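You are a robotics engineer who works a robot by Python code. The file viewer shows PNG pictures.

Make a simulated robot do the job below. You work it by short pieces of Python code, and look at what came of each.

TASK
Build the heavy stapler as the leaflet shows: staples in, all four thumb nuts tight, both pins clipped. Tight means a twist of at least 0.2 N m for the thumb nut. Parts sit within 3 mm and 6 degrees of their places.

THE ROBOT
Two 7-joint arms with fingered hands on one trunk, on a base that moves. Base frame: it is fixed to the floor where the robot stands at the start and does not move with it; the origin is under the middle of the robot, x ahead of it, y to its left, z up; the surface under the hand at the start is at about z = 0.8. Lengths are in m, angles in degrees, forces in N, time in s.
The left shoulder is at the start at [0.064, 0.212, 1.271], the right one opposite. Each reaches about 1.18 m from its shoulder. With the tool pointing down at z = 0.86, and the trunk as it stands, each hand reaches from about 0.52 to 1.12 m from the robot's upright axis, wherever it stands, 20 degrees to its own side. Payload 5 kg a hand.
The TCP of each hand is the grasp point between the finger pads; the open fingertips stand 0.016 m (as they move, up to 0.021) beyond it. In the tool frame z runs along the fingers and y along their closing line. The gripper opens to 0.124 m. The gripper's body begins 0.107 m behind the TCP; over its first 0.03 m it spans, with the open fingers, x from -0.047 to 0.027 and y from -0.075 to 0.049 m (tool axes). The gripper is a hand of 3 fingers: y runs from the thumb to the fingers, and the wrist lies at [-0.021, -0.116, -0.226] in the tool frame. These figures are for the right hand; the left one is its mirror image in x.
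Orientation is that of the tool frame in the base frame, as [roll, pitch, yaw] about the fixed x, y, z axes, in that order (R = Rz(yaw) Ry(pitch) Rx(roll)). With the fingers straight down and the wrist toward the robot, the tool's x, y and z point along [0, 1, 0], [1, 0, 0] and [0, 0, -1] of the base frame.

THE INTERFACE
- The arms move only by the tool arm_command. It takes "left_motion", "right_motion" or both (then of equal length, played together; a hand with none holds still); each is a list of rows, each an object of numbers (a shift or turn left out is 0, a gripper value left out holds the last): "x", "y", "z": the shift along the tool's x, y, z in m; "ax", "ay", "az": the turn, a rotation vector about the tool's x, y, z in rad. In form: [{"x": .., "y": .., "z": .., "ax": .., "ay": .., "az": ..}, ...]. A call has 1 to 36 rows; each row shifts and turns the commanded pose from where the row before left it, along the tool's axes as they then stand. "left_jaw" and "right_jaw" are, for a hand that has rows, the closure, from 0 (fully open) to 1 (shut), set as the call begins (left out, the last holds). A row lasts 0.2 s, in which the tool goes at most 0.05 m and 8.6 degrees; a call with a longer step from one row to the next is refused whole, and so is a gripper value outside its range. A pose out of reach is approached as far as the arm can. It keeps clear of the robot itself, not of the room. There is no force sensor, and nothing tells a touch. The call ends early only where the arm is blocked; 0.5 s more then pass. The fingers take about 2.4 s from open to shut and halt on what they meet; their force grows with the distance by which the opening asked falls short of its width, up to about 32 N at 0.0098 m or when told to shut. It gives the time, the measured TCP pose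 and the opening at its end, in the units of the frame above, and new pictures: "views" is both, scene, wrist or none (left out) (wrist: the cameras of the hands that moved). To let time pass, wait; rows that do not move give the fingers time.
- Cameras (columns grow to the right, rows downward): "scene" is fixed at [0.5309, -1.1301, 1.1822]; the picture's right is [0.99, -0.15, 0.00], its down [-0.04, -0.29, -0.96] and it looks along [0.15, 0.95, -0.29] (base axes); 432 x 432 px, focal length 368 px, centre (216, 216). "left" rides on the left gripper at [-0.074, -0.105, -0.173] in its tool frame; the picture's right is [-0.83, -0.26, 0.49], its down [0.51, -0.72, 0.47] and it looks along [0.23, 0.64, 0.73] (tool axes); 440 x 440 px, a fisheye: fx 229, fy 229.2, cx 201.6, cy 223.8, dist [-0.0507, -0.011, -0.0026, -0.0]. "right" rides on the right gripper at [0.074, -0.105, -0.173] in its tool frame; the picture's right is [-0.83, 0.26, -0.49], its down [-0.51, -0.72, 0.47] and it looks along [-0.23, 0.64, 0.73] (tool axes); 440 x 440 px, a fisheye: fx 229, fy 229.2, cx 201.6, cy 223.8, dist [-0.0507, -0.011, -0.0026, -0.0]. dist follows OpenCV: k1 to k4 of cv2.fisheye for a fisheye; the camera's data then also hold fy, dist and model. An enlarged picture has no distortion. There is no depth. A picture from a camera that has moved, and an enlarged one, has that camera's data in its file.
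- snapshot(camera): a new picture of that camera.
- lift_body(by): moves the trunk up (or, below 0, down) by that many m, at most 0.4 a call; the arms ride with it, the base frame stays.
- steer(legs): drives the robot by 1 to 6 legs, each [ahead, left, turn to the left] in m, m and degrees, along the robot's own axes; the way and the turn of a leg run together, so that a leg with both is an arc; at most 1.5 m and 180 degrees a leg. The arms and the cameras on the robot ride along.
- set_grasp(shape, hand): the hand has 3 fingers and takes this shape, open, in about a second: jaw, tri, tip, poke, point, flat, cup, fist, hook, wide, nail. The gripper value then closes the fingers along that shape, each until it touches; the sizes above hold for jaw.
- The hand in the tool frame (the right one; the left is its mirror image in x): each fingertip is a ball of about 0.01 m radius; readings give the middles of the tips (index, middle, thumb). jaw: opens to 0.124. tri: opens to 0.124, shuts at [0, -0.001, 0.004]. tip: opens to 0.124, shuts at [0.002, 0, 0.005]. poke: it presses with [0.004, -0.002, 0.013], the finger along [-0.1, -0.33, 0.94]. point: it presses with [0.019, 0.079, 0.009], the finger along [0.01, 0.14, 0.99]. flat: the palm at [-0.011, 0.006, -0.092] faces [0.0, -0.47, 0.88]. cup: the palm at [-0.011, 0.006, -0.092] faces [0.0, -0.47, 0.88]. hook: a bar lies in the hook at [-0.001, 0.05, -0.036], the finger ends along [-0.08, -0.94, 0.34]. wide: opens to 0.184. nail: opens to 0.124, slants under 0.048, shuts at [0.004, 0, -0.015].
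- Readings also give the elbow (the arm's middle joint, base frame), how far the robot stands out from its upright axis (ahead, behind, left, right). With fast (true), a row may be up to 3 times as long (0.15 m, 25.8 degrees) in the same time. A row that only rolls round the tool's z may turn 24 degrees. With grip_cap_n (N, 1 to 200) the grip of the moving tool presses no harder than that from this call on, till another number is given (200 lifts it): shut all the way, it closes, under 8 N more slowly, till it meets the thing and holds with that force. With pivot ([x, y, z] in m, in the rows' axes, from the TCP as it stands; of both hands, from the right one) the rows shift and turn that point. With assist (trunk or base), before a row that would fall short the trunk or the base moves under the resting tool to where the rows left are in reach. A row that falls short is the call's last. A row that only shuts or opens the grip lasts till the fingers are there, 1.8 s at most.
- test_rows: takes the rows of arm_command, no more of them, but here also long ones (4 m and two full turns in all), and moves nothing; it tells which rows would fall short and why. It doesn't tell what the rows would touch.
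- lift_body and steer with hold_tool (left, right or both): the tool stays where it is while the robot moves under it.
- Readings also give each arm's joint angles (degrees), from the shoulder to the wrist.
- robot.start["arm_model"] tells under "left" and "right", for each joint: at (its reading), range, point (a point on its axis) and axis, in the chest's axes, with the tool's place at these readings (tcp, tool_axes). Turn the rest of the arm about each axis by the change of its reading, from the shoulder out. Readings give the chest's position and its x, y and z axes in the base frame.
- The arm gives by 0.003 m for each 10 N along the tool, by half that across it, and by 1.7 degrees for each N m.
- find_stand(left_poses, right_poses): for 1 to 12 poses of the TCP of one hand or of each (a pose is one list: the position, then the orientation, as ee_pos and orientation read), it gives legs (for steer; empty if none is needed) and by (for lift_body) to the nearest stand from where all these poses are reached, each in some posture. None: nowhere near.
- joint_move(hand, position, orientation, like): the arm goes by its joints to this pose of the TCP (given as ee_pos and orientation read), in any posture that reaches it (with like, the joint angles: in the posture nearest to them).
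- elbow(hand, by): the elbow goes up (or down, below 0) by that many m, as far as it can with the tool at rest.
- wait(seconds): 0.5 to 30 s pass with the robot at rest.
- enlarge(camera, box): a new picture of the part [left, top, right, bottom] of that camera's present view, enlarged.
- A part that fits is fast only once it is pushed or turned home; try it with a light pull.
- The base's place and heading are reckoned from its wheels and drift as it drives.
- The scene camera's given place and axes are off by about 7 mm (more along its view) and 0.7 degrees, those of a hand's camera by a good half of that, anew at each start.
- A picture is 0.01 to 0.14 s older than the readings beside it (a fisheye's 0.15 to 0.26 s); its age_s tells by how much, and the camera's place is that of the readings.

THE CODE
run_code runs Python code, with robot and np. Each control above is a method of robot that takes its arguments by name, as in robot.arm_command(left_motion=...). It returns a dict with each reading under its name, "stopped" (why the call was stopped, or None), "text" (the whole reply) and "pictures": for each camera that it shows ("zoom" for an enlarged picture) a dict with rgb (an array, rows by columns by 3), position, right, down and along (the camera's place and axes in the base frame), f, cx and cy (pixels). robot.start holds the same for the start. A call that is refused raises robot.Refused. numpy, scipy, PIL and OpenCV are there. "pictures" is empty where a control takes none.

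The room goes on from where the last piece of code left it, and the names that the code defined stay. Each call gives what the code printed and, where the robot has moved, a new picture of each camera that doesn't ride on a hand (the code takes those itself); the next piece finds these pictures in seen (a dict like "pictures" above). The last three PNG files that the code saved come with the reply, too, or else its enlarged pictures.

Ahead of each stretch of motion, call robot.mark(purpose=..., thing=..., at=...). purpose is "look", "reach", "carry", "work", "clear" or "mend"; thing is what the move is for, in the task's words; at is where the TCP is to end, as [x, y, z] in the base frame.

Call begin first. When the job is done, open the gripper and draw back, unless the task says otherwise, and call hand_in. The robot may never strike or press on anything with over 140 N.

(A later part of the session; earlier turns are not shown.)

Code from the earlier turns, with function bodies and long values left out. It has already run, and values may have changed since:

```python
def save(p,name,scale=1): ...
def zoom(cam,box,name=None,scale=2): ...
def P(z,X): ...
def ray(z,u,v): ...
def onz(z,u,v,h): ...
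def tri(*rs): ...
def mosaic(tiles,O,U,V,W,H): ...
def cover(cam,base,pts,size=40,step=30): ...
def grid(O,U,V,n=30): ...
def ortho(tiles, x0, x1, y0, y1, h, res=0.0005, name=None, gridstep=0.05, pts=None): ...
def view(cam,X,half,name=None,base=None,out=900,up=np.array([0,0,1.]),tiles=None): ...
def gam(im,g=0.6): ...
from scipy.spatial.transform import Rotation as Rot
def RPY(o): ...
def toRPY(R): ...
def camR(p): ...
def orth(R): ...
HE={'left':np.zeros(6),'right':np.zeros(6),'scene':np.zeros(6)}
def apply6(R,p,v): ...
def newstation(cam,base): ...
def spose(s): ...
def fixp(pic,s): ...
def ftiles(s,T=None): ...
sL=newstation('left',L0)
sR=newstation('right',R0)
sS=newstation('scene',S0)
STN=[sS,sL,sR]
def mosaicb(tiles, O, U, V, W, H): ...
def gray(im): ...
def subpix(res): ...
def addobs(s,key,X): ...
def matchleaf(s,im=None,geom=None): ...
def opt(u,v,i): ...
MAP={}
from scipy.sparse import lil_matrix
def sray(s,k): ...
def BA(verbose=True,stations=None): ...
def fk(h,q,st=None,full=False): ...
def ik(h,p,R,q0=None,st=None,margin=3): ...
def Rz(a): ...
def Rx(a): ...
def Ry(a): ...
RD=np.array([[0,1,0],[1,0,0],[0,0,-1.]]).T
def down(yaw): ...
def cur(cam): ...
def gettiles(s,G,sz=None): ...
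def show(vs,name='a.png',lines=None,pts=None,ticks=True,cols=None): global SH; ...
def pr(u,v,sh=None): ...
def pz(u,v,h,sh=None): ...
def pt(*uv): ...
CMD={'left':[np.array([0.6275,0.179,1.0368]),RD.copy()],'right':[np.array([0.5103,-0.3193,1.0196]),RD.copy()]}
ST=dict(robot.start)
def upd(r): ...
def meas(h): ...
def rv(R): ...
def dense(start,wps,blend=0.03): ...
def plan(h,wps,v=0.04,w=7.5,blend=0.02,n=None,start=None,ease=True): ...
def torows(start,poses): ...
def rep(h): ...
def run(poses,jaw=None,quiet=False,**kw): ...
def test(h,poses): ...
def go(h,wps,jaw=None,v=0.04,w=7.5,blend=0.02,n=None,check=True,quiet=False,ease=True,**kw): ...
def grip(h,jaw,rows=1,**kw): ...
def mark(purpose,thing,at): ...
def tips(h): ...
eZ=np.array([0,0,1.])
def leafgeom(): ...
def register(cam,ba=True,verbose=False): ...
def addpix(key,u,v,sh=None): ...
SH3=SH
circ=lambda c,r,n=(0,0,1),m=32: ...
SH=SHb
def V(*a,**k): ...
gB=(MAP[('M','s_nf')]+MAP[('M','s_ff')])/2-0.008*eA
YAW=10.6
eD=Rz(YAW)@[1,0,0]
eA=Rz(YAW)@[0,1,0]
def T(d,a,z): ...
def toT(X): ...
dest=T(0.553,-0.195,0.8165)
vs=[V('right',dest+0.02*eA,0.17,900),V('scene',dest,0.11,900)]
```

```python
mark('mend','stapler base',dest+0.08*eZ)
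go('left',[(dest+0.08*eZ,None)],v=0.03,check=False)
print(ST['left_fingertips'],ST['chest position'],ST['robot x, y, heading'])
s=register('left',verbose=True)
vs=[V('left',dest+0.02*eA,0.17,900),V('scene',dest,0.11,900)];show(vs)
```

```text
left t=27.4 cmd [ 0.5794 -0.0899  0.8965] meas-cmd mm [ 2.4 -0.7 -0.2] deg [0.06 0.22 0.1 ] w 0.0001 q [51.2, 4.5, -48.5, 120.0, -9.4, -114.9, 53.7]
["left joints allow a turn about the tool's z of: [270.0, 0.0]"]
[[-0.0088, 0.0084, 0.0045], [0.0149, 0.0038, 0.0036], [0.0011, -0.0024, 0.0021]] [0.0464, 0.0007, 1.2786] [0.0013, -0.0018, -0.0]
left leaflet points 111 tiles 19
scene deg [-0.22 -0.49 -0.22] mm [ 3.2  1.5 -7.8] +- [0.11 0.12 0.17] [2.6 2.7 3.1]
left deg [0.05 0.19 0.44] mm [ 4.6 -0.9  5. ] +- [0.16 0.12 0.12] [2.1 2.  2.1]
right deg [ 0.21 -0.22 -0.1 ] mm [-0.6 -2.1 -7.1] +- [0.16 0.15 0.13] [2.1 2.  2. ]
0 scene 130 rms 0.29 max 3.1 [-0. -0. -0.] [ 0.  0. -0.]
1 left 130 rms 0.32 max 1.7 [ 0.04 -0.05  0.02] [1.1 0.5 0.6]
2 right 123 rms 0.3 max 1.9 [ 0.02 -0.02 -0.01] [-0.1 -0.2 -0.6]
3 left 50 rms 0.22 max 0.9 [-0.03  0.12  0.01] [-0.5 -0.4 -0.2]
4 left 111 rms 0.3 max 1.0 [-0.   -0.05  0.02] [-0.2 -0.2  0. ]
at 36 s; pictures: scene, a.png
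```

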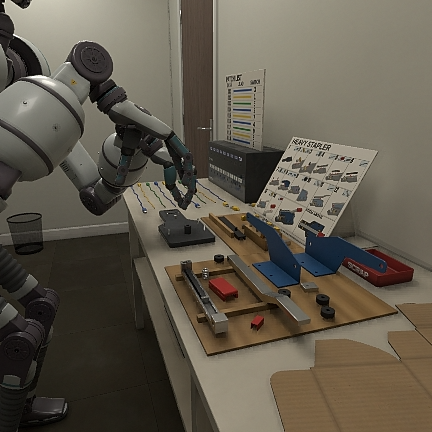

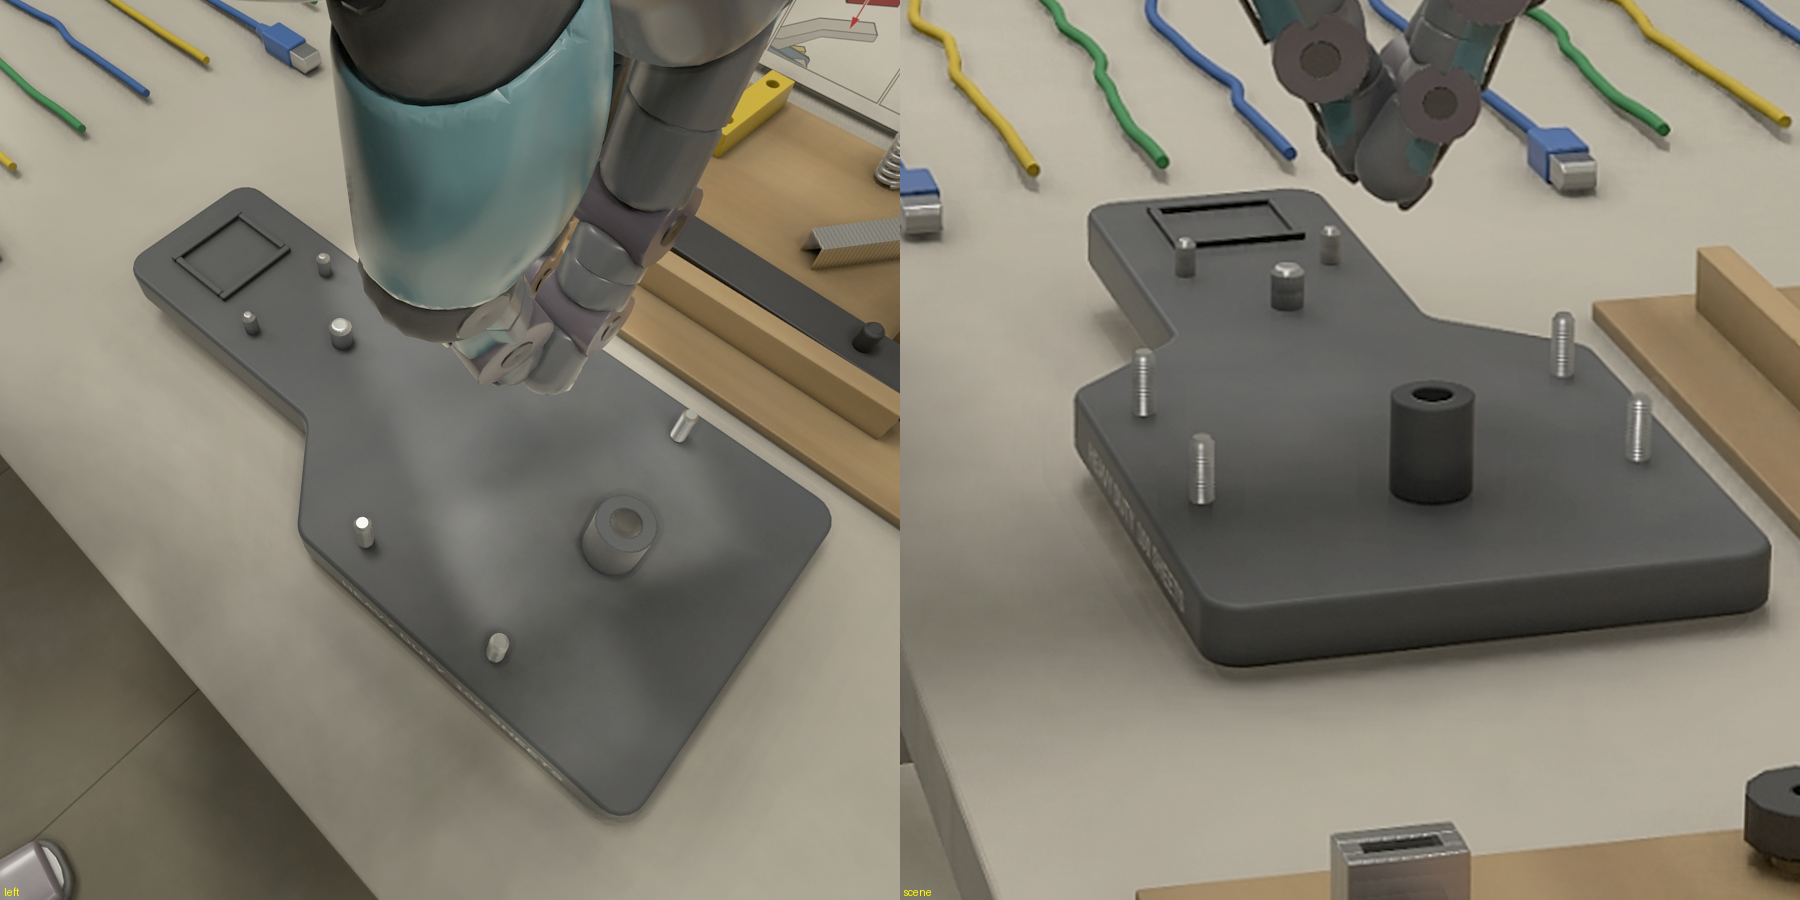

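```python
F={'s_nf':((362,522),(1143,352)),'s_nr':((499,640),(1202,437)),'s_fr':((692,414),(1639,396)),'spr':((341,325),(1288,268)),'pegf':((323,257),(1330,228)),'pegn':((248,315),(1185,239)),'post':((626,522),(1432,394)),
 'pk_nn':((223,297),(1187,250)),'pk_fn':((290,249),(1304,234))}
for k,v in F.items(): X,e=pt(*v);print(k,X,toT(X),e)
SHB=SH
vL=V('left',T(0.553,-0.10,0.82),0.05,900,up=eA);vS=V('scene',T(0.553,-0.10,0.825),0.045,900)
show([vL,vS])
```

```text
s_nf [ 0.5291 -0.0871  0.8414] [ 0.5041 -0.1829  0.8414] [0.0001, 0.0001]
s_nr [ 0.5426 -0.1425  0.8385] [ 0.5071 -0.2399  0.8385] [0.0002, 0.0002]
s_fr [ 0.6467 -0.1183  0.8388] [ 0.6139 -0.2352  0.8388] [0.0002, 0.0002]
spr [ 0.5665 -0.0125  0.8394] [ 0.5546 -0.1165  0.8394] [0.0003, 0.0003]
pegf [0.5786 0.0208 0.8402] [ 0.5726 -0.086   0.8402] [0.0004, 0.0004]
pegn [0.54   0.0113 0.8405] [ 0.5329 -0.0883  0.8405] [0.0004, 0.0004]
post [ 0.5961 -0.1375  0.8465] [ 0.5607 -0.2448  0.8465] [0.0003, 0.0003]
pk_nn [0.5395 0.035  0.8301] [ 0.5368 -0.0649  0.8301] [0.0016, 0.0016]
pk_fn [0.5723 0.039  0.8332] [ 0.5697 -0.067   0.8332] [0.0004, 0.0004]
at 36 s; pictures: a.png
```

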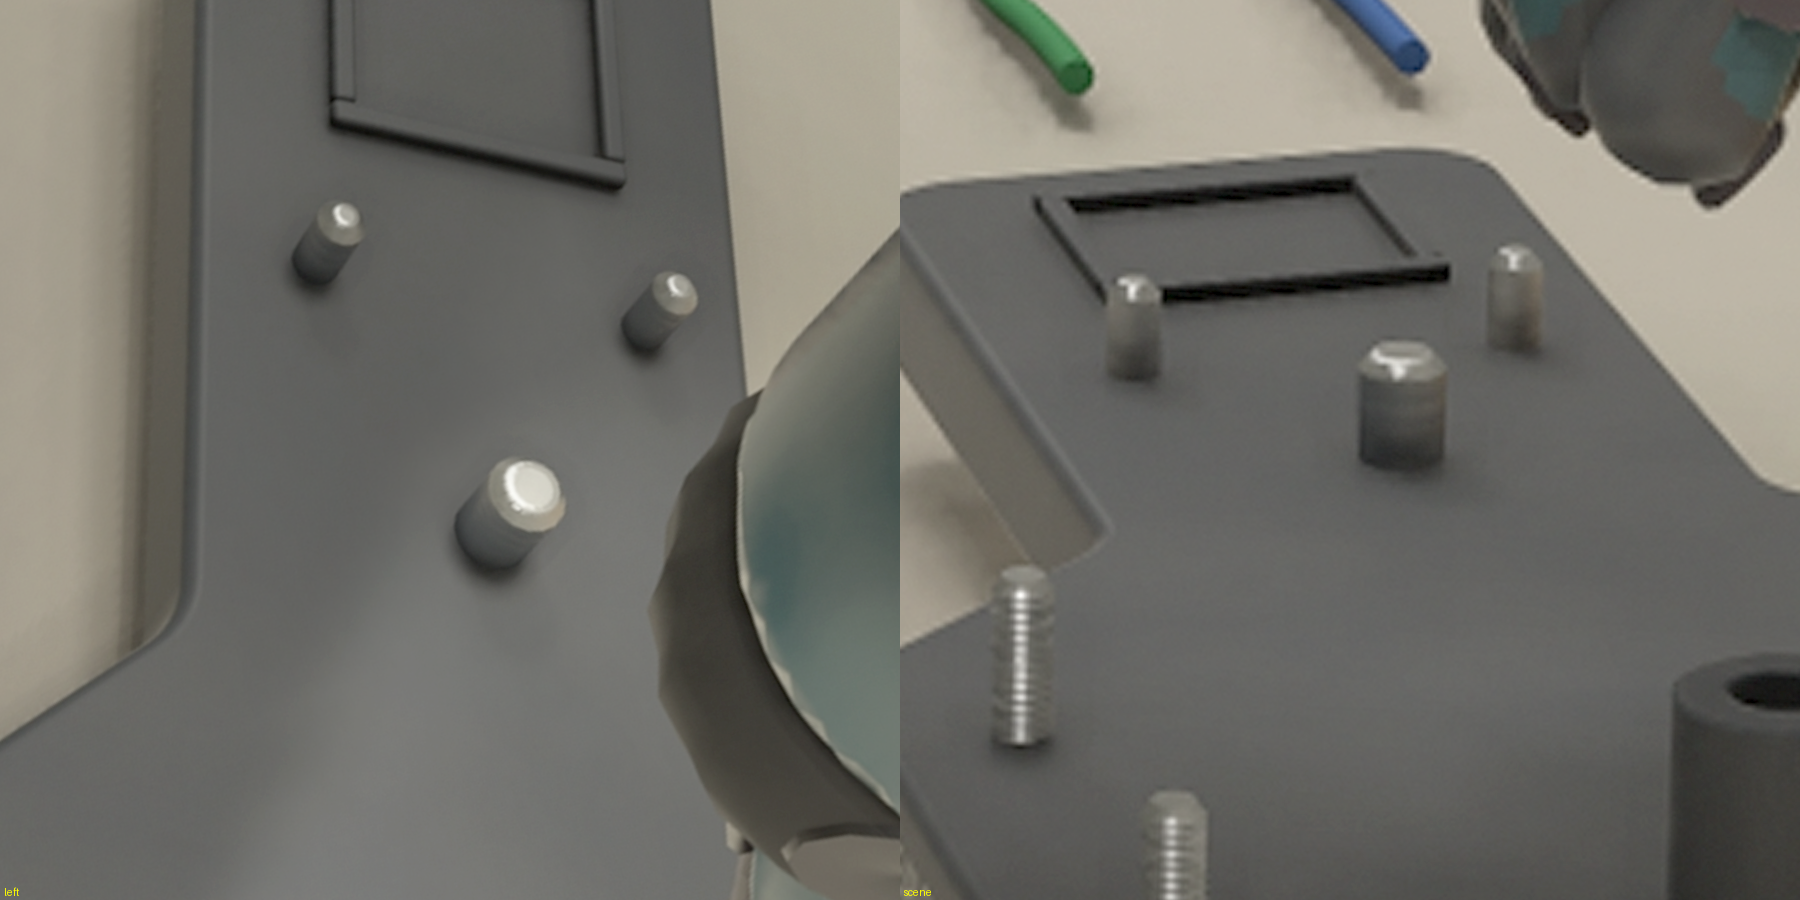

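```python
vs=[V('scene',T(0.55,-0.15,0.815),0.10,900,g=0.5),V('right',T(0.53,-0.12,0.815),0.13,900,g=.5)]
show(vs)
v=V('left',T(0.6,0.05,0.81),0.25,1000,up=eD);show([v],'b.png')
```

```text
at 36 s; pictures: a.png, b.png
```

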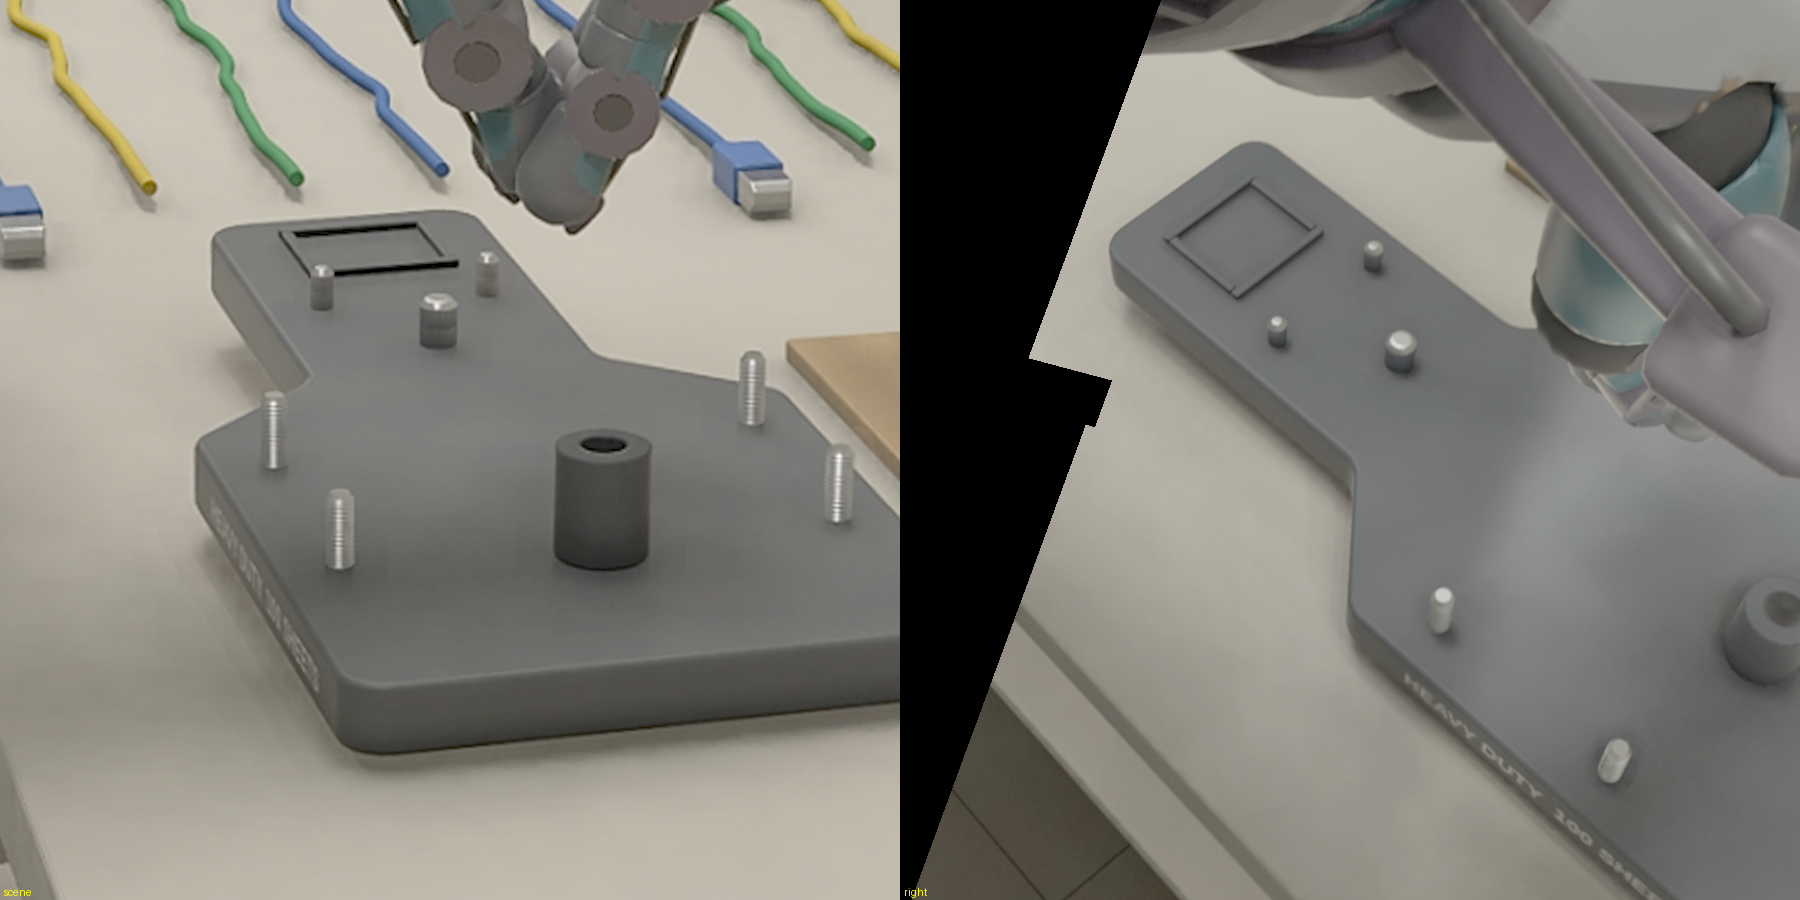

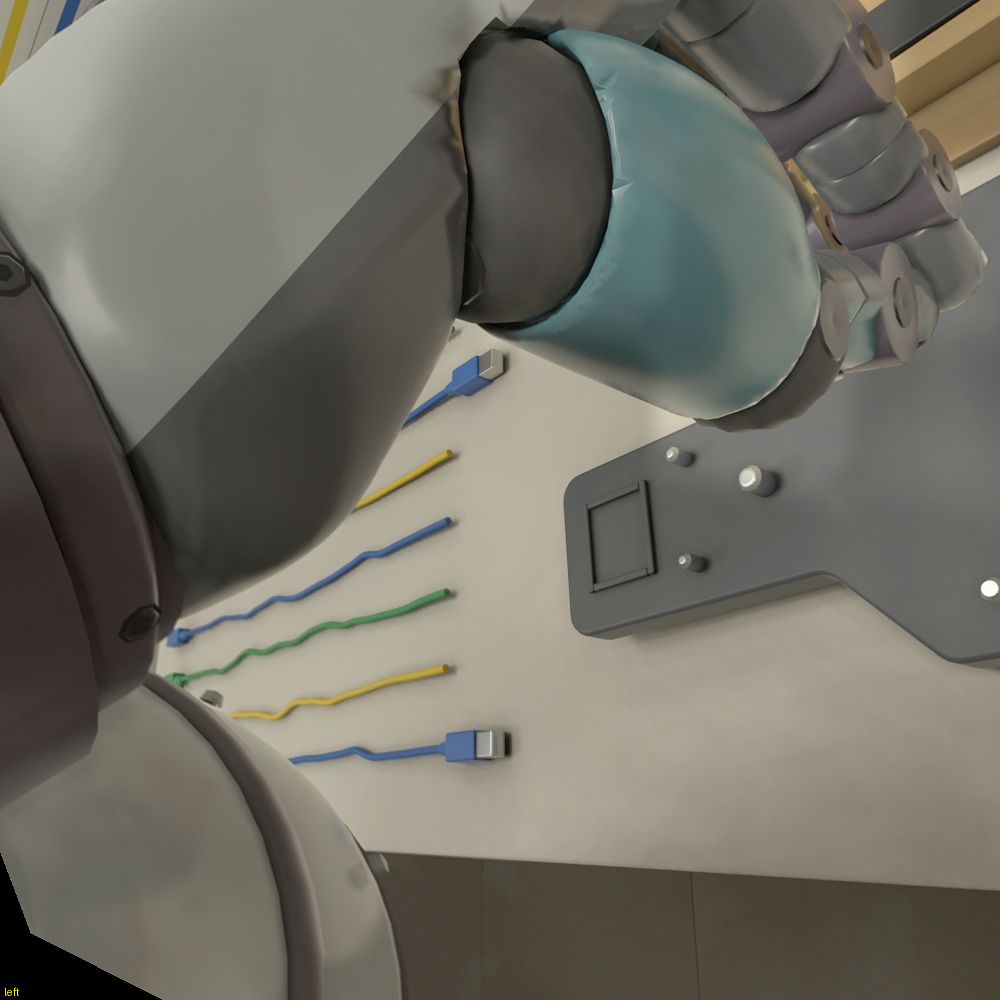

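```python
v0=V('left',[0.54,0.18,0.81],0.04,600,s=sL,T=sL['tiles'],up=eD);v1=V('scene',[0.54,0.18,0.81],0.04,600,s=sS,T=sS['tiles'])
show([v0,v1],'b.png');SHplug=SH
yb=13.3;bA=Rz(yb)@[0,1,0];bD=Rz(yb)@[1,0,0]
spr=np.array([0.5665,-0.0125,0.8265]);gN=spr+0.012*bA
mark('mend','stapler base',gN)
upd(robot.set_grasp(shape='jaw',hand='left'))
go('left',[(gN+0.05*eZ,down(yb)),(gN,None,0.015)],jaw=0.28)
grip('left',1.0)
print(ST['left_fingertips'],tips('left'))
vs=[V('scene',gN,0.07,800),V('right',gN,0.09,800)];show(vs)
```

```text
left t=39.8 cmd [ 0.5637 -0.0008  0.8265] meas-cmd mm [-0.8 -1.5  0.3] deg [-0.   0.  -0.2] w 0.0891 q [41.8, 14.7, -44.5, 124.8, -9.0, -106.8, 54.7]
["left joints allow a turn about the tool's z of: [270.0, -60.0]"]
left t=41.8 cmd [ 0.5637 -0.0008  0.8265] meas-cmd mm [-0.3 -1.3  0.2] deg [ 0.1   0.02 -0.2 ] w 0.0592 q [41.8, 14.7, -44.4, 124.8, -9.0, -106.9, 54.7]
["left joints allow a turn about the tool's z of: [270.0, -60.0]"]
[[-0.0078, 0.041, 0.0051], [0.0152, 0.0415, 0.0052], [0.0004, -0.0409, 0.0039]] [[ 0.6051 -0.0004  0.8216]
 [ 0.6004  0.0221  0.8215]
 [ 0.5235 -0.011   0.8228]]
at 42 s; pictures: scene, b.png, a.png
```

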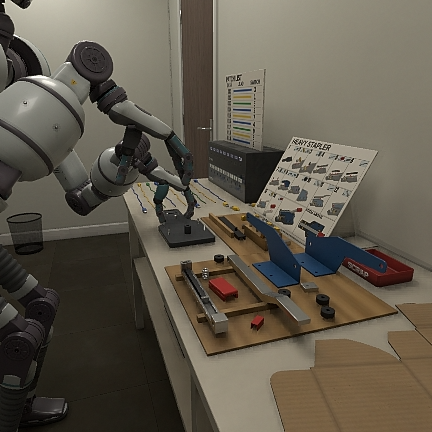

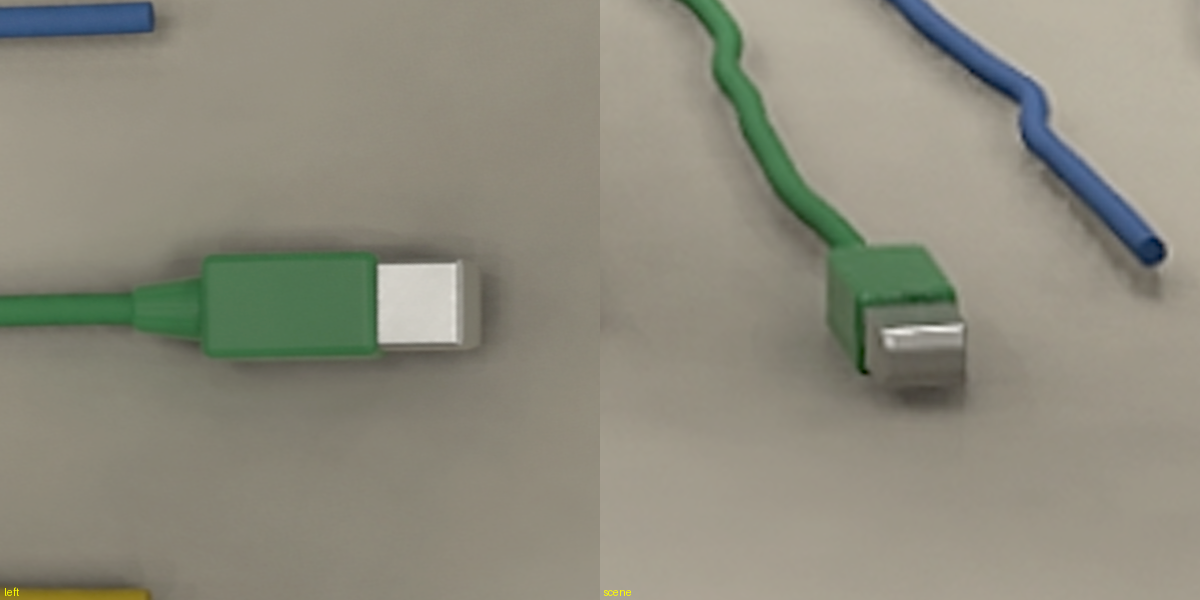

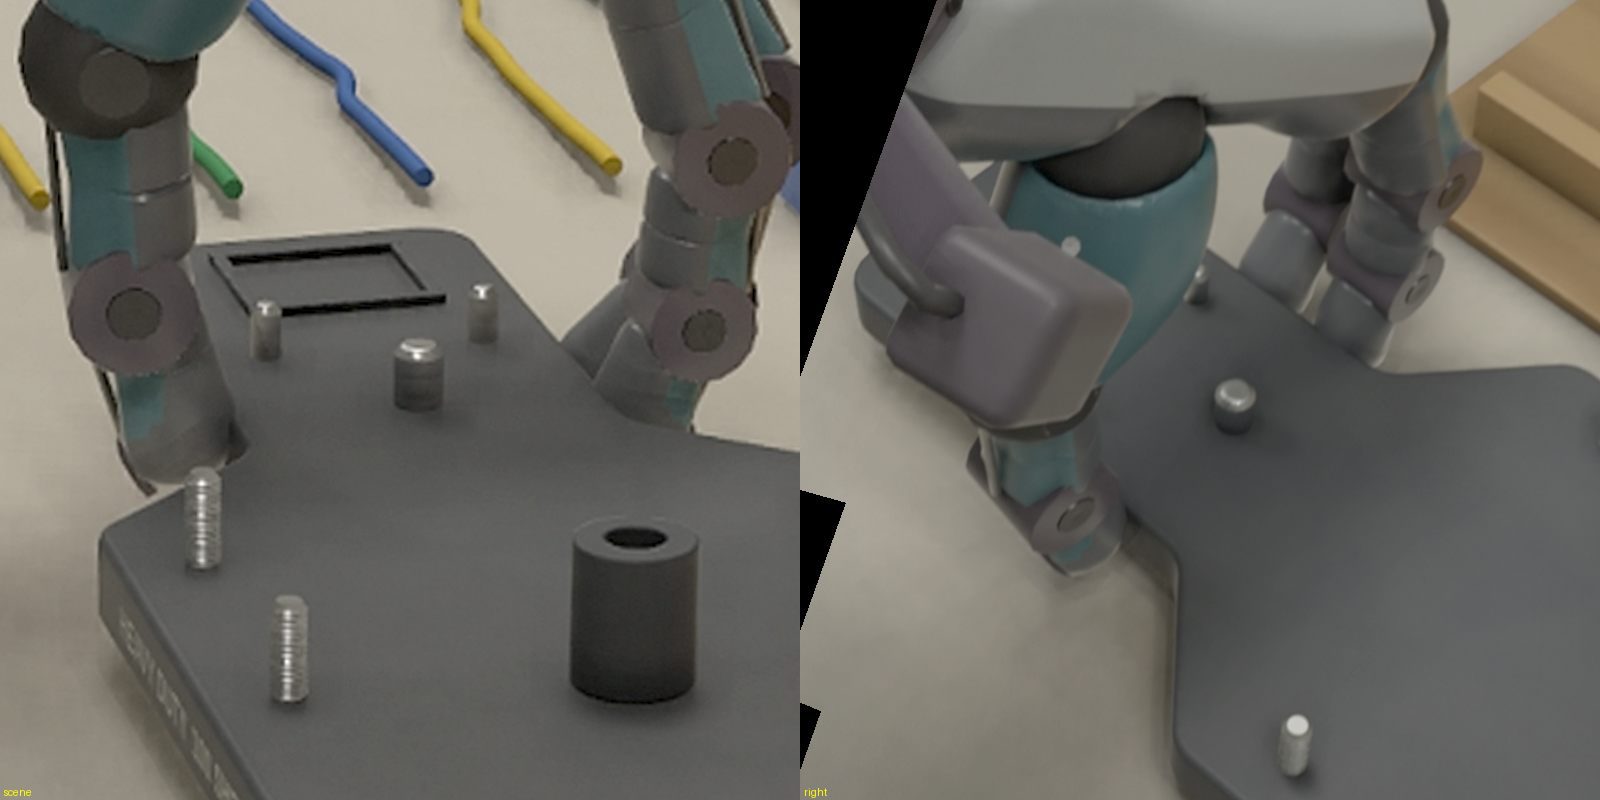

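```python
g2=gN-0.07*eA+0.007*eZ
mark('mend','stapler base',g2)
go('left',[(gN+0.007*eZ,None,0.005),(g2,None,0.012)],blend=0.003)
print(ST['left_fingertips'])
vs=[V('scene',g2+0.03*eA,0.08,800),V('right',g2+0.04*eA,0.11,800),V('left',g2+0.05*eA,0.09,800)];show(vs[:2]);show(vs[2:],'b.png')
```

```text
left t=43.9 cmd [ 0.5766 -0.0696  0.8335] meas-cmd mm [-1.   1.3 -4.4] deg [ 0.22  0.36 -0.1 ] w 0.0573 q [45.0, 7.6, -48.3, 118.5, -12.5, -108.5, 55.9]
["left joints allow a turn about the tool's z of: [270.0, -50.0]"]
[[-0.0078, 0.041, 0.0051], [0.0152, 0.0415, 0.0052], [0.0005, -0.0414, 0.0033]]
at 44 s; pictures: scene, a.png, b.png
```

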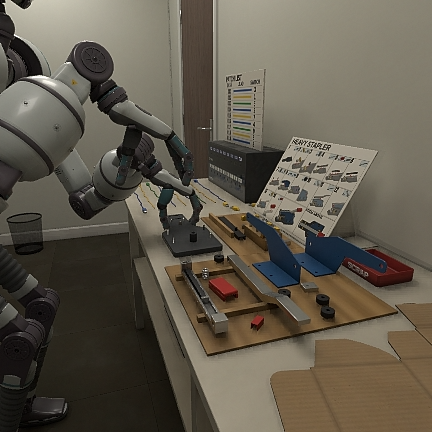

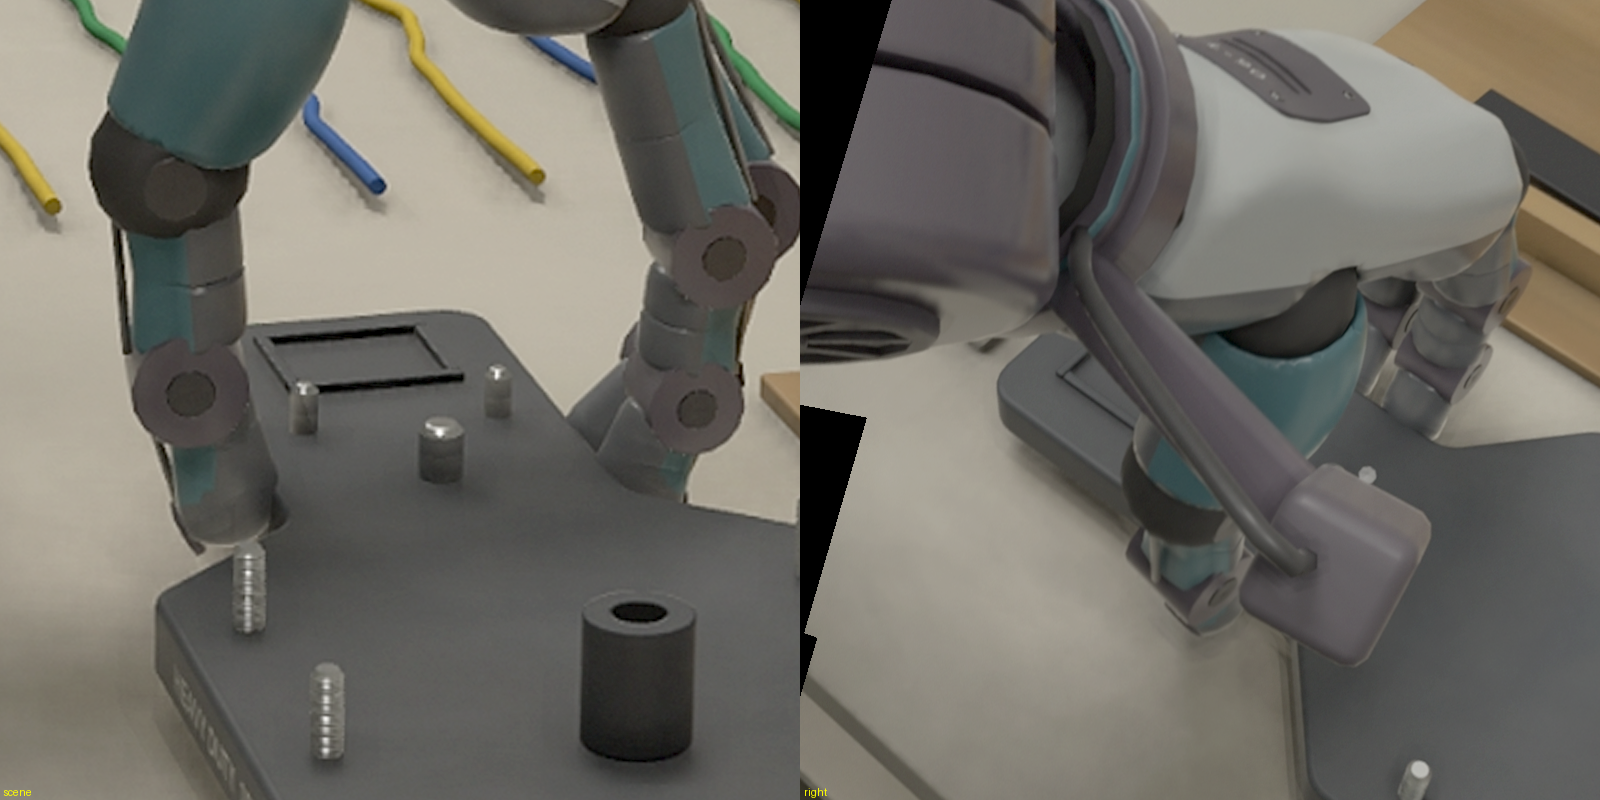

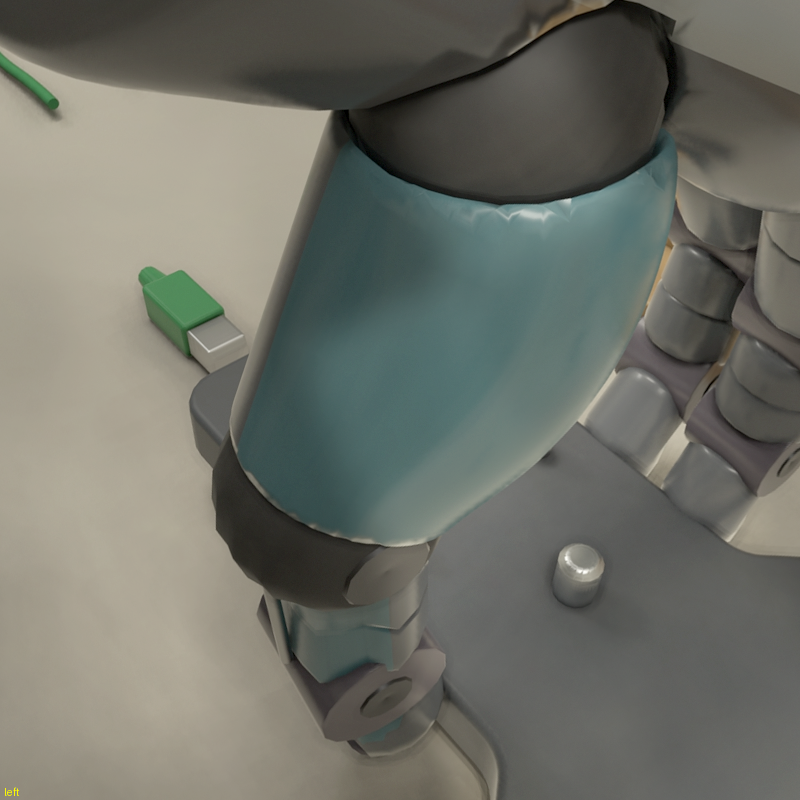

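```python
pl=[pz(182,298,0.8165),pz(220,332,0.8145),pz(232,344,0.8145),pz(150,272,0.812)];print([toT(x) for x in pl],'nose',toT(pz(215,373,0.834)))
print('orig',toT(pz(290,305,0.8165,SHplug)),toT(pz(420,302,0.8145,SHplug)))
g3=g2.copy();g3[2]=0.8187
mark('mend','stapler base',g3)
go('left',[(g3,None,0.005)])
grip('left',0.3)
gp=pl[0].copy();gp[2]=0.87
mark('mend','green plug',gp)
go('left',[(g3+0.045*eZ,None,0.02),(gp,None)],v=0.03)
s=register('left')
vs=[V('left',pl[0],0.05,800,up=eD),V('scene',pl[0],0.06,800)];show(vs)
```

```text
[array([ 0.5406, -0.0427,  0.8165]), array([ 0.5427, -0.0593,  0.8145]), array([ 0.5427, -0.0654,  0.8145]), array([ 0.5411, -0.0211,  0.812 ])] nose [ 0.5251 -0.0921  0.834 ]
orig [0.5628 0.0777 0.8165] [0.5631 0.0608 0.8145]
left t=45.0 cmd [ 0.5766 -0.0696  0.8187] meas-cmd mm [ 0.1  0.5 -0.4] deg [-0.   0.  -0.2] w 0.0569 q [44.4, 8.2, -48.7, 117.8, -12.4, -106.7, 56.8]
["left joints allow a turn about the tool's z of: [270.0, -50.0]"]
left t=46.4 cmd [ 0.5766 -0.0696  0.8187] meas-cmd mm [-0.6 -1.2  0.5] deg [ 0.12 -0.07 -0.2 ] w 0.0894 q [44.6, 8.1, -48.9, 117.6, -12.5, -106.7, 56.8]
["left joints allow a turn about the tool's z of: [270.0, -50.0]"]
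left t=48.5 cmd [0.5392 0.0575 0.87  ] meas-cmd mm [ 0.  -1.5 -0.7] deg [ 0.02 -0.1  -0.2 ] w 0.0886 q [40.3, 19.2, -39.1, 133.6, -4.9, -111.2, 51.8]
["left joints allow a turn about the tool's z of: [280.0, -60.0]"]
left leaflet points 114 tiles 15
at 49 s; pictures: scene, a.png
```

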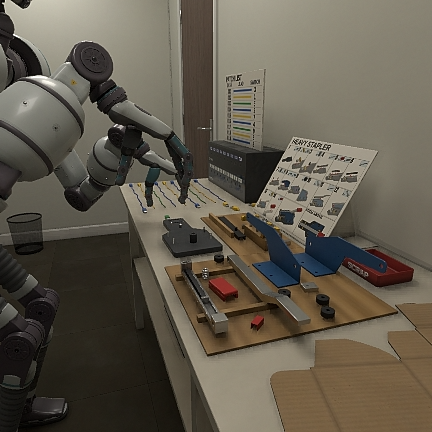

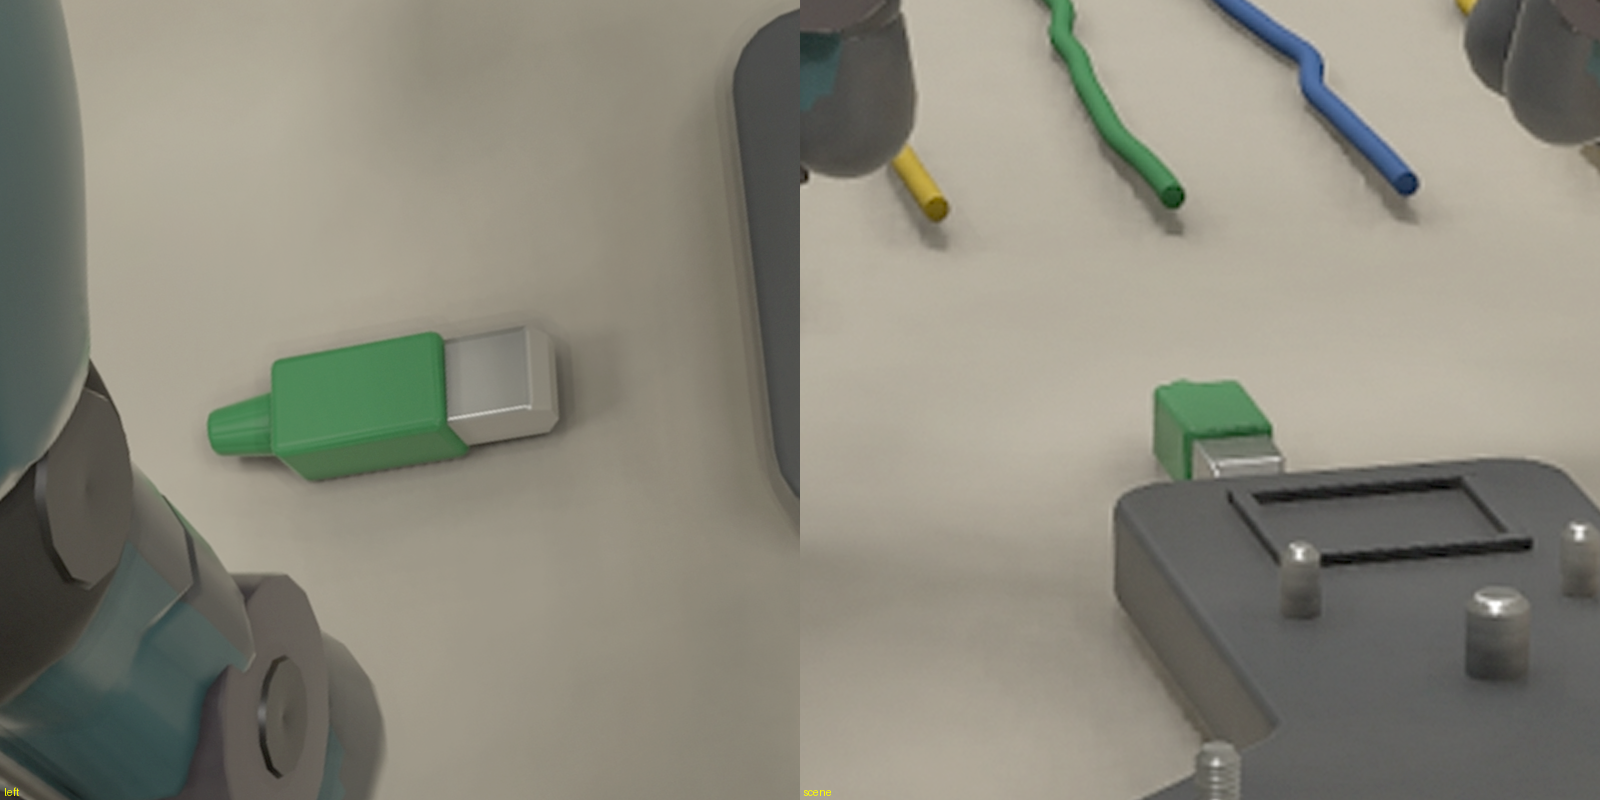

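```python
c_=[pt((275,362),(1237,381)),pt((275,452),(1157,385)),pt((440,334),(1271,424)),pt((446,420),(1188,429))]
for X,e in c_: print(toT(X),e)
cp=np.mean([X for X,e in c_],0); ax_=(c_[0][0]+c_[1][0]-c_[2][0]-c_[3][0]);yp=np.degrees(np.arctan2(ax_[1],ax_[0]))-90;print(cp,yp)
upd(robot.set_grasp(shape='tip',hand='left'));print(ST['left_fingertips'],ST['left_gripper_width'])
Rg=down(yp);gp=cp.copy();gp[2]=0.8195;gp=gp-Rg@[-0.002,0,0]
mark('mend','green plug',gp)
go('left',[(gp+0.02*eZ,Rg)],jaw=0.72,n=7)
print(ST['left_fingertips'],ST['left_gripper_width'])
vs=[V('left',gp+0.015*eZ,0.06,800),V('scene',gp+0.04*eZ,0.09,800)];show(vs,lines=[circ(t,0.01,t-vs[1]['position']) for t in tips('left')])
```

```text
[ 0.5499 -0.0241  0.8134] [0.0, 0.0]
[ 0.5373 -0.0245  0.8135] [0.0001, 0.0001]
[ 0.5504 -0.0469  0.8134] [0.0001, 0.0001]
[ 0.5379 -0.0478  0.8137] [0.0002, 0.0002]
[0.5412 0.0648 0.8135] 12.16421984595317
[[-0.0003, 0.0709, 0.003], [0.0135, -0.0038, -0.0539], [0.0, -0.0719, 0.0016]] 0.1176
left t=51.4 cmd [0.5408 0.0668 0.8395] meas-cmd mm [-0.6  1.5 -0.2] deg [ 0.15  0.24 -0.06] w 0.0371 q [37.5, 21.4, -38.5, 132.2, -4.4, -106.1, 51.7]
["left joints allow a turn about the tool's z of: [270.0, -60.0]"]
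[[-0.0006, 0.0272, 0.0054], [0.0125, -0.004, -0.0574], [0.0003, -0.0307, 0.0033]] 0.0371
at 51 s; pictures: scene, a.png
```

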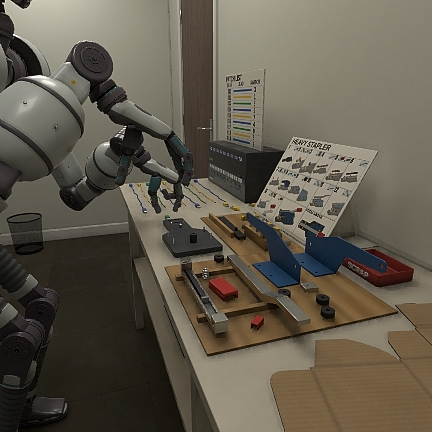

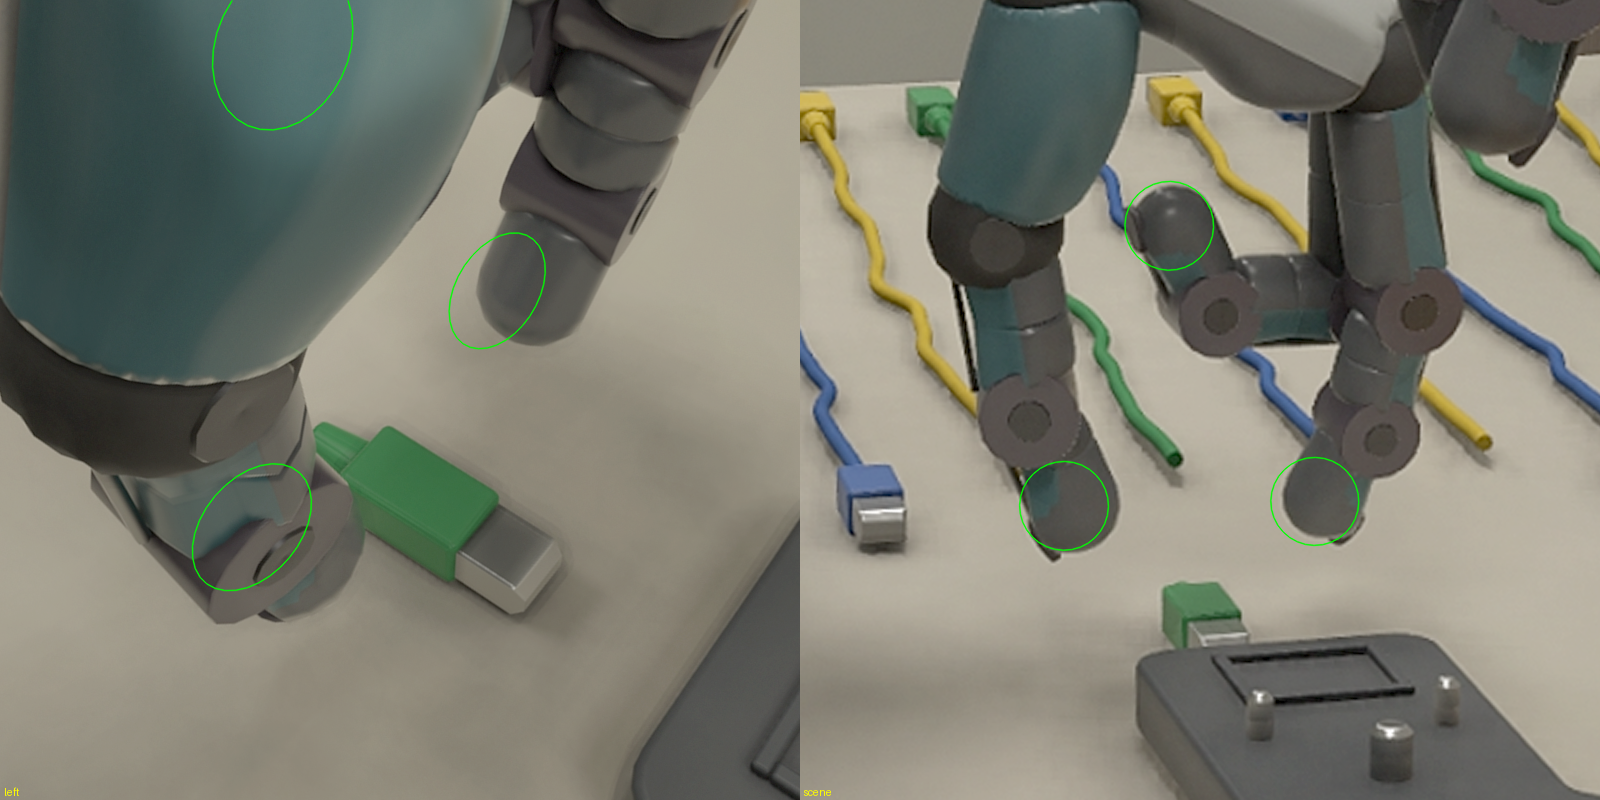

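```python
MOUNT={}
Mx=np.diag([-1.,1,1])
Rl=RD.T@sL['R0'];Rr=RD.T@sR['R0'];Rr_m=Mx@Rr@Mx
Rm=orth((Rl+Rr_m)/2);print(np.degrees(rv(Rl.T@Rr_m)))
MOUNT['left']=(Rm,np.array([-0.0738,-0.105,-0.173]));MOUNT['right']=(Mx@Rm@Mx,np.array([0.0738,-0.105,-0.173]))
TP=[]  # (cam, dir in cam, point in tool, sigma m)
KP=[]  # (station, dir, world point, sigma)
def camdir(u,v,sh=None):
    vs,cols,w=sh or SH; i=int(u//w)+cols*int(v//w);vw=vs[i];o,d=ray(vw,u%w,v%w)
    return vw['s'],vw['Rs'].T@d
TP.append(('left',camdir(533,292)[1],np.array([-0.0006,0.0272,0.0054]),0.0007))
for uv,t in zip(((1322,497),(1175,222),(1072,505)),ST['left_fingertips']):
    s_,d_=camdir(*uv);KP.append((s_,d_,CMD['left'][0]+CMD['left'][1]@np.array(t),0.0012))
s3=SH3[0][0]['s']
# directions for the older view: rebuild from a stored stud observation frame
v3=SH3[0][0];o_,d_=ray(v3,391,669);_,d2=ray(v3,753,488);_,d3=ray(v3,692,624)
R3=Rot.align_vectors([d_,d2,d3],[s3['obs'][('M','s_nf')],s3['obs'][('M','s_fr')],s3['obs'][('M','post')]])[0].as_matrix();v3['Rs']=R3
TP.append(('left',camdir(757,141,SH3)[1],np.array([-0.0091,0.0867,-0.0065]),0.0008))
TP.append(('left',camdir(668,106,SH3)[1],np.array([0.0164,0.0878,-0.005]),0.0008))
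from scipy.optimize._numdiff import approx_derivative, group_columns
def BA(verbose=True):
    S=STN;cnt={}
    for s in S:
        for k in s['obs']: cnt.setdefault(k,[]).append(s)
    keys=[k for k in cnt if len(cnt[k])>=2]; ki={k:i for i,k in enumerate(keys)}
    X0=np.array([MAP[k] if k in MAP else tri(*[sray(s,k) for s in cnt[k]])[0] for k in keys])
    cams=['scene','left','right'];ns=len(S)
    Lk=np.array([ki[k] for k in keys if k[0]=='L'])
    c=X0[Lk].mean(0);vt=np.linalg.svd(X0[Lk]-c)[2];n=vt[2];e=vt[:2]
    x0=np.r_[np.concatenate([HE[c_] for c_ in cams]),np.concatenate([s['d'] for s in S]),np.zeros(3),X0.ravel()]
    o=18+6*ns+3;OB=[]
    for s in S:
        ks=[k for k in s['obs'] if k in ki]; D=np.array([s['obs'][k] for k in ks]).reshape(-1,3)
        a=np.cross(D,[0,1,0]);a/=np.linalg.norm(a,axis=1)[:,None];b=np.cross(D,a)
        sg=np.array([(0.0002 if k[0]=='L' else 0.0006) for k in ks])*(0.6 if s['cam']=='scene' else 1)
        OB.append((np.array([ki[k] for k in ks],int),a,b,sg))
    def res(x):
        X=x[o:].reshape(-1,3);r=[]
        for j,s in enumerate(S):
            ci=cams.index(s['cam']);R,p=apply6(s['R0'],s['p0'],x[18+6*j:24+6*j]);R,p=apply6(R,p,x[6*ci:6*ci+6])
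            idx,a,b,sg=OB[j];d=(X[idx]-p)@R;d/=np.linalg.norm(d,axis=1)[:,None]
            r+= [(d*a).sum(1)/sg,(d*b).sum(1)/sg]
        for j,s in enumerate(S):
            r.append(x[18+6*j:24+6*j]/(np.array([1e-5]*6) if s['cam']=='scene' else np.array([.0012]*3+[.0009]*3)))
        r.append(x[:6]/np.array([.008]*3+[.005,.005,.009]));r.append(x[6:12]/np.array([.005]*3+[.004]*3));r.append(x[12:18]/np.array([.005]*3+[.004]*3))
        pl=x[o-3:o];q=X[Lk]-c; r.append((q@n+pl[0]+pl[1]*(q@e[0])+pl[2]*(q@e[1]))/0.00005)
        for cam,d,Xt,sg in TP:
            ci=cams.index(cam);R,p=apply6(*MOUNT[cam],x[6*ci:6*ci+6]);r.append(np.cross(R@d,Xt-p)/sg)
        for s,d,Xw,sg in KP:
            R,p=apply6(s['R0'],s['p0'],x[:6]);r.append(np.cross(R@d,Xw-p)/sg)
        return np.concatenate(r)
    m=len(res(x0));J=lil_matrix((m,len(x0)),dtype=int);row=0
    for j,s in enumerate(S):
        ci=cams.index(s['cam']);idx=OB[j][0]
        for rep_ in range(2):
            J[row:row+len(idx),6*ci:6*ci+6]=1;J[row:row+len(idx),18+6*j:24+6*j]=1
            for t_ in range(3): J[row+np.arange(len(idx)),o+3*idx+t_]=1
            row+=len(idx)
    for j in range(6*ns): J[row+j,18+j]=1
    row+=6*ns
    for j in range(18): J[row+j,j]=1
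    row+=18
    J[row:row+len(Lk),o-3:o]=1
    for t_ in range(3): J[row+np.arange(len(Lk)),o+3*Lk+t_]=1
    row+=len(Lk);J[row:,:18]=1;rowx=row
    J=J.tocsr();grp=group_columns(J);x=x0.copy();nobs=sum(2*len(b[0]) for b in OB)
    for it in range(6):
        r=res(x);Jm=approx_derivative(res,x,sparsity=(J,grp),abs_step=1e-7,method='2-point').tocsr()
        w=np.ones(m);w[:nobs]=1/(1+(r[:nobs]/2.5)**2)if it>1 else 1
        Hh=(Jm.T@Jm.multiply(w[:,None])).toarray();dx=np.linalg.solve(Hh,-Jm.T@(w*r));x+=dx
    cov=np.sqrt(np.diag(np.linalg.inv(Hh)))
    for i,c_ in enumerate(cams): HE[c_]=x[6*i:6*i+6].copy()
    for j,s in enumerate(S): s['d']=x[18+6*j:24+6*j].copy()
    for k in keys: MAP[k]=x[o+3*ki[k]:o+3*ki[k]+3].copy()
    r=res(x)
    if verbose:
        for i,c_ in enumerate(cams): print(c_,'deg',np.degrees(HE[c_][:3]).round(2),'mm',(HE[c_][3:]*1000).round(1),'+-',np.degrees(cov[6*i:6*i+3]).round(2),(cov[6*i+3:6*i+6]*1000).round(1))
        row=0
        for j,s in enumerate(S):
            n_=2*len(OB[j][0])
            if j>=ns-6: print(j,s['cam'],n_//2,'rms',np.sqrt(np.mean(r[row:row+n_]**2)).round(2),'max',np.abs(r[row:row+n_]).max().round(1),np.degrees(s['d'][:3]).round(2),(s['d'][3:]*1000).round(1))
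            row+=n_
        print('tips',np.linalg.norm(r[rowx:].reshape(-1,3),axis=1).round(1))
BA()
for k in ('c1','cj','c2','s_nf','yf'): print(k,MAP[('M',k)])
vs=[V('left',gp+0.015*eZ,0.06,800),V('right',[0.51,-0.319,1.02],0.085,800)]
def tipsc(h): return CMD[h][0]+np.array(ST[h+'_fingertips'])@CMD[h][1].T
show(vs,lines=[circ(t,0.009,t-vs[0]['position']) for t in tipsc('left')]+[circ(t,0.009,t-vs[1]['position']) for t in tipsc('right')])
```

```text
[-0.0186 -0.0984  0.073 ]
scene deg [-0.23 -0.51 -0.21] mm [ 3.1  2.2 -9.2] +- [0.09 0.1  0.14] [2.3 2.1 2.6]
left deg [0.09 0.19 0.42] mm [2.5 0.5 5.6] +- [0.13 0.1  0.11] [0.6 0.7 1.1]
right deg [ 0.22 -0.21 -0.11] mm [-2.2 -1.9 -7.9] +- [0.14 0.13 0.11] [1.5 1.4 1.4]
0 scene 130 rms 0.34 max 3.1 [0. 0. 0.] [ 0. -0. -0.]
1 left 130 rms 0.44 max 1.7 [-0.02 -0.04  0.03] [1.5 1.  0.5]
2 right 123 rms 0.42 max 1.9 [ 0.01 -0.01 -0.01] [-0.1 -0.1 -0.4]
3 left 50 rms 0.29 max 0.9 [-0.09  0.12  0.02] [-0.6 -0.   0.4]
4 left 111 rms 0.49 max 1.9 [-0.05 -0.04  0.03] [1.  0.  0.1]
5 left 114 rms 0.38 max 1.2 [ 0.15  0.   -0.06] [-0.8 -0.6 -0.2]
tips [1.2 1.2 1.3 0.8 0.7 0.4]
c1 [0.653  0.0574 0.8051]
cj [ 0.7171 -0.2852  0.806 ]
c2 [0.8335 0.0911 0.8066]
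s_nf [0.6178 0.4349 0.8353]
yf [0.8342 0.0094 0.8211]
at 51 s; pictures: a.png
```

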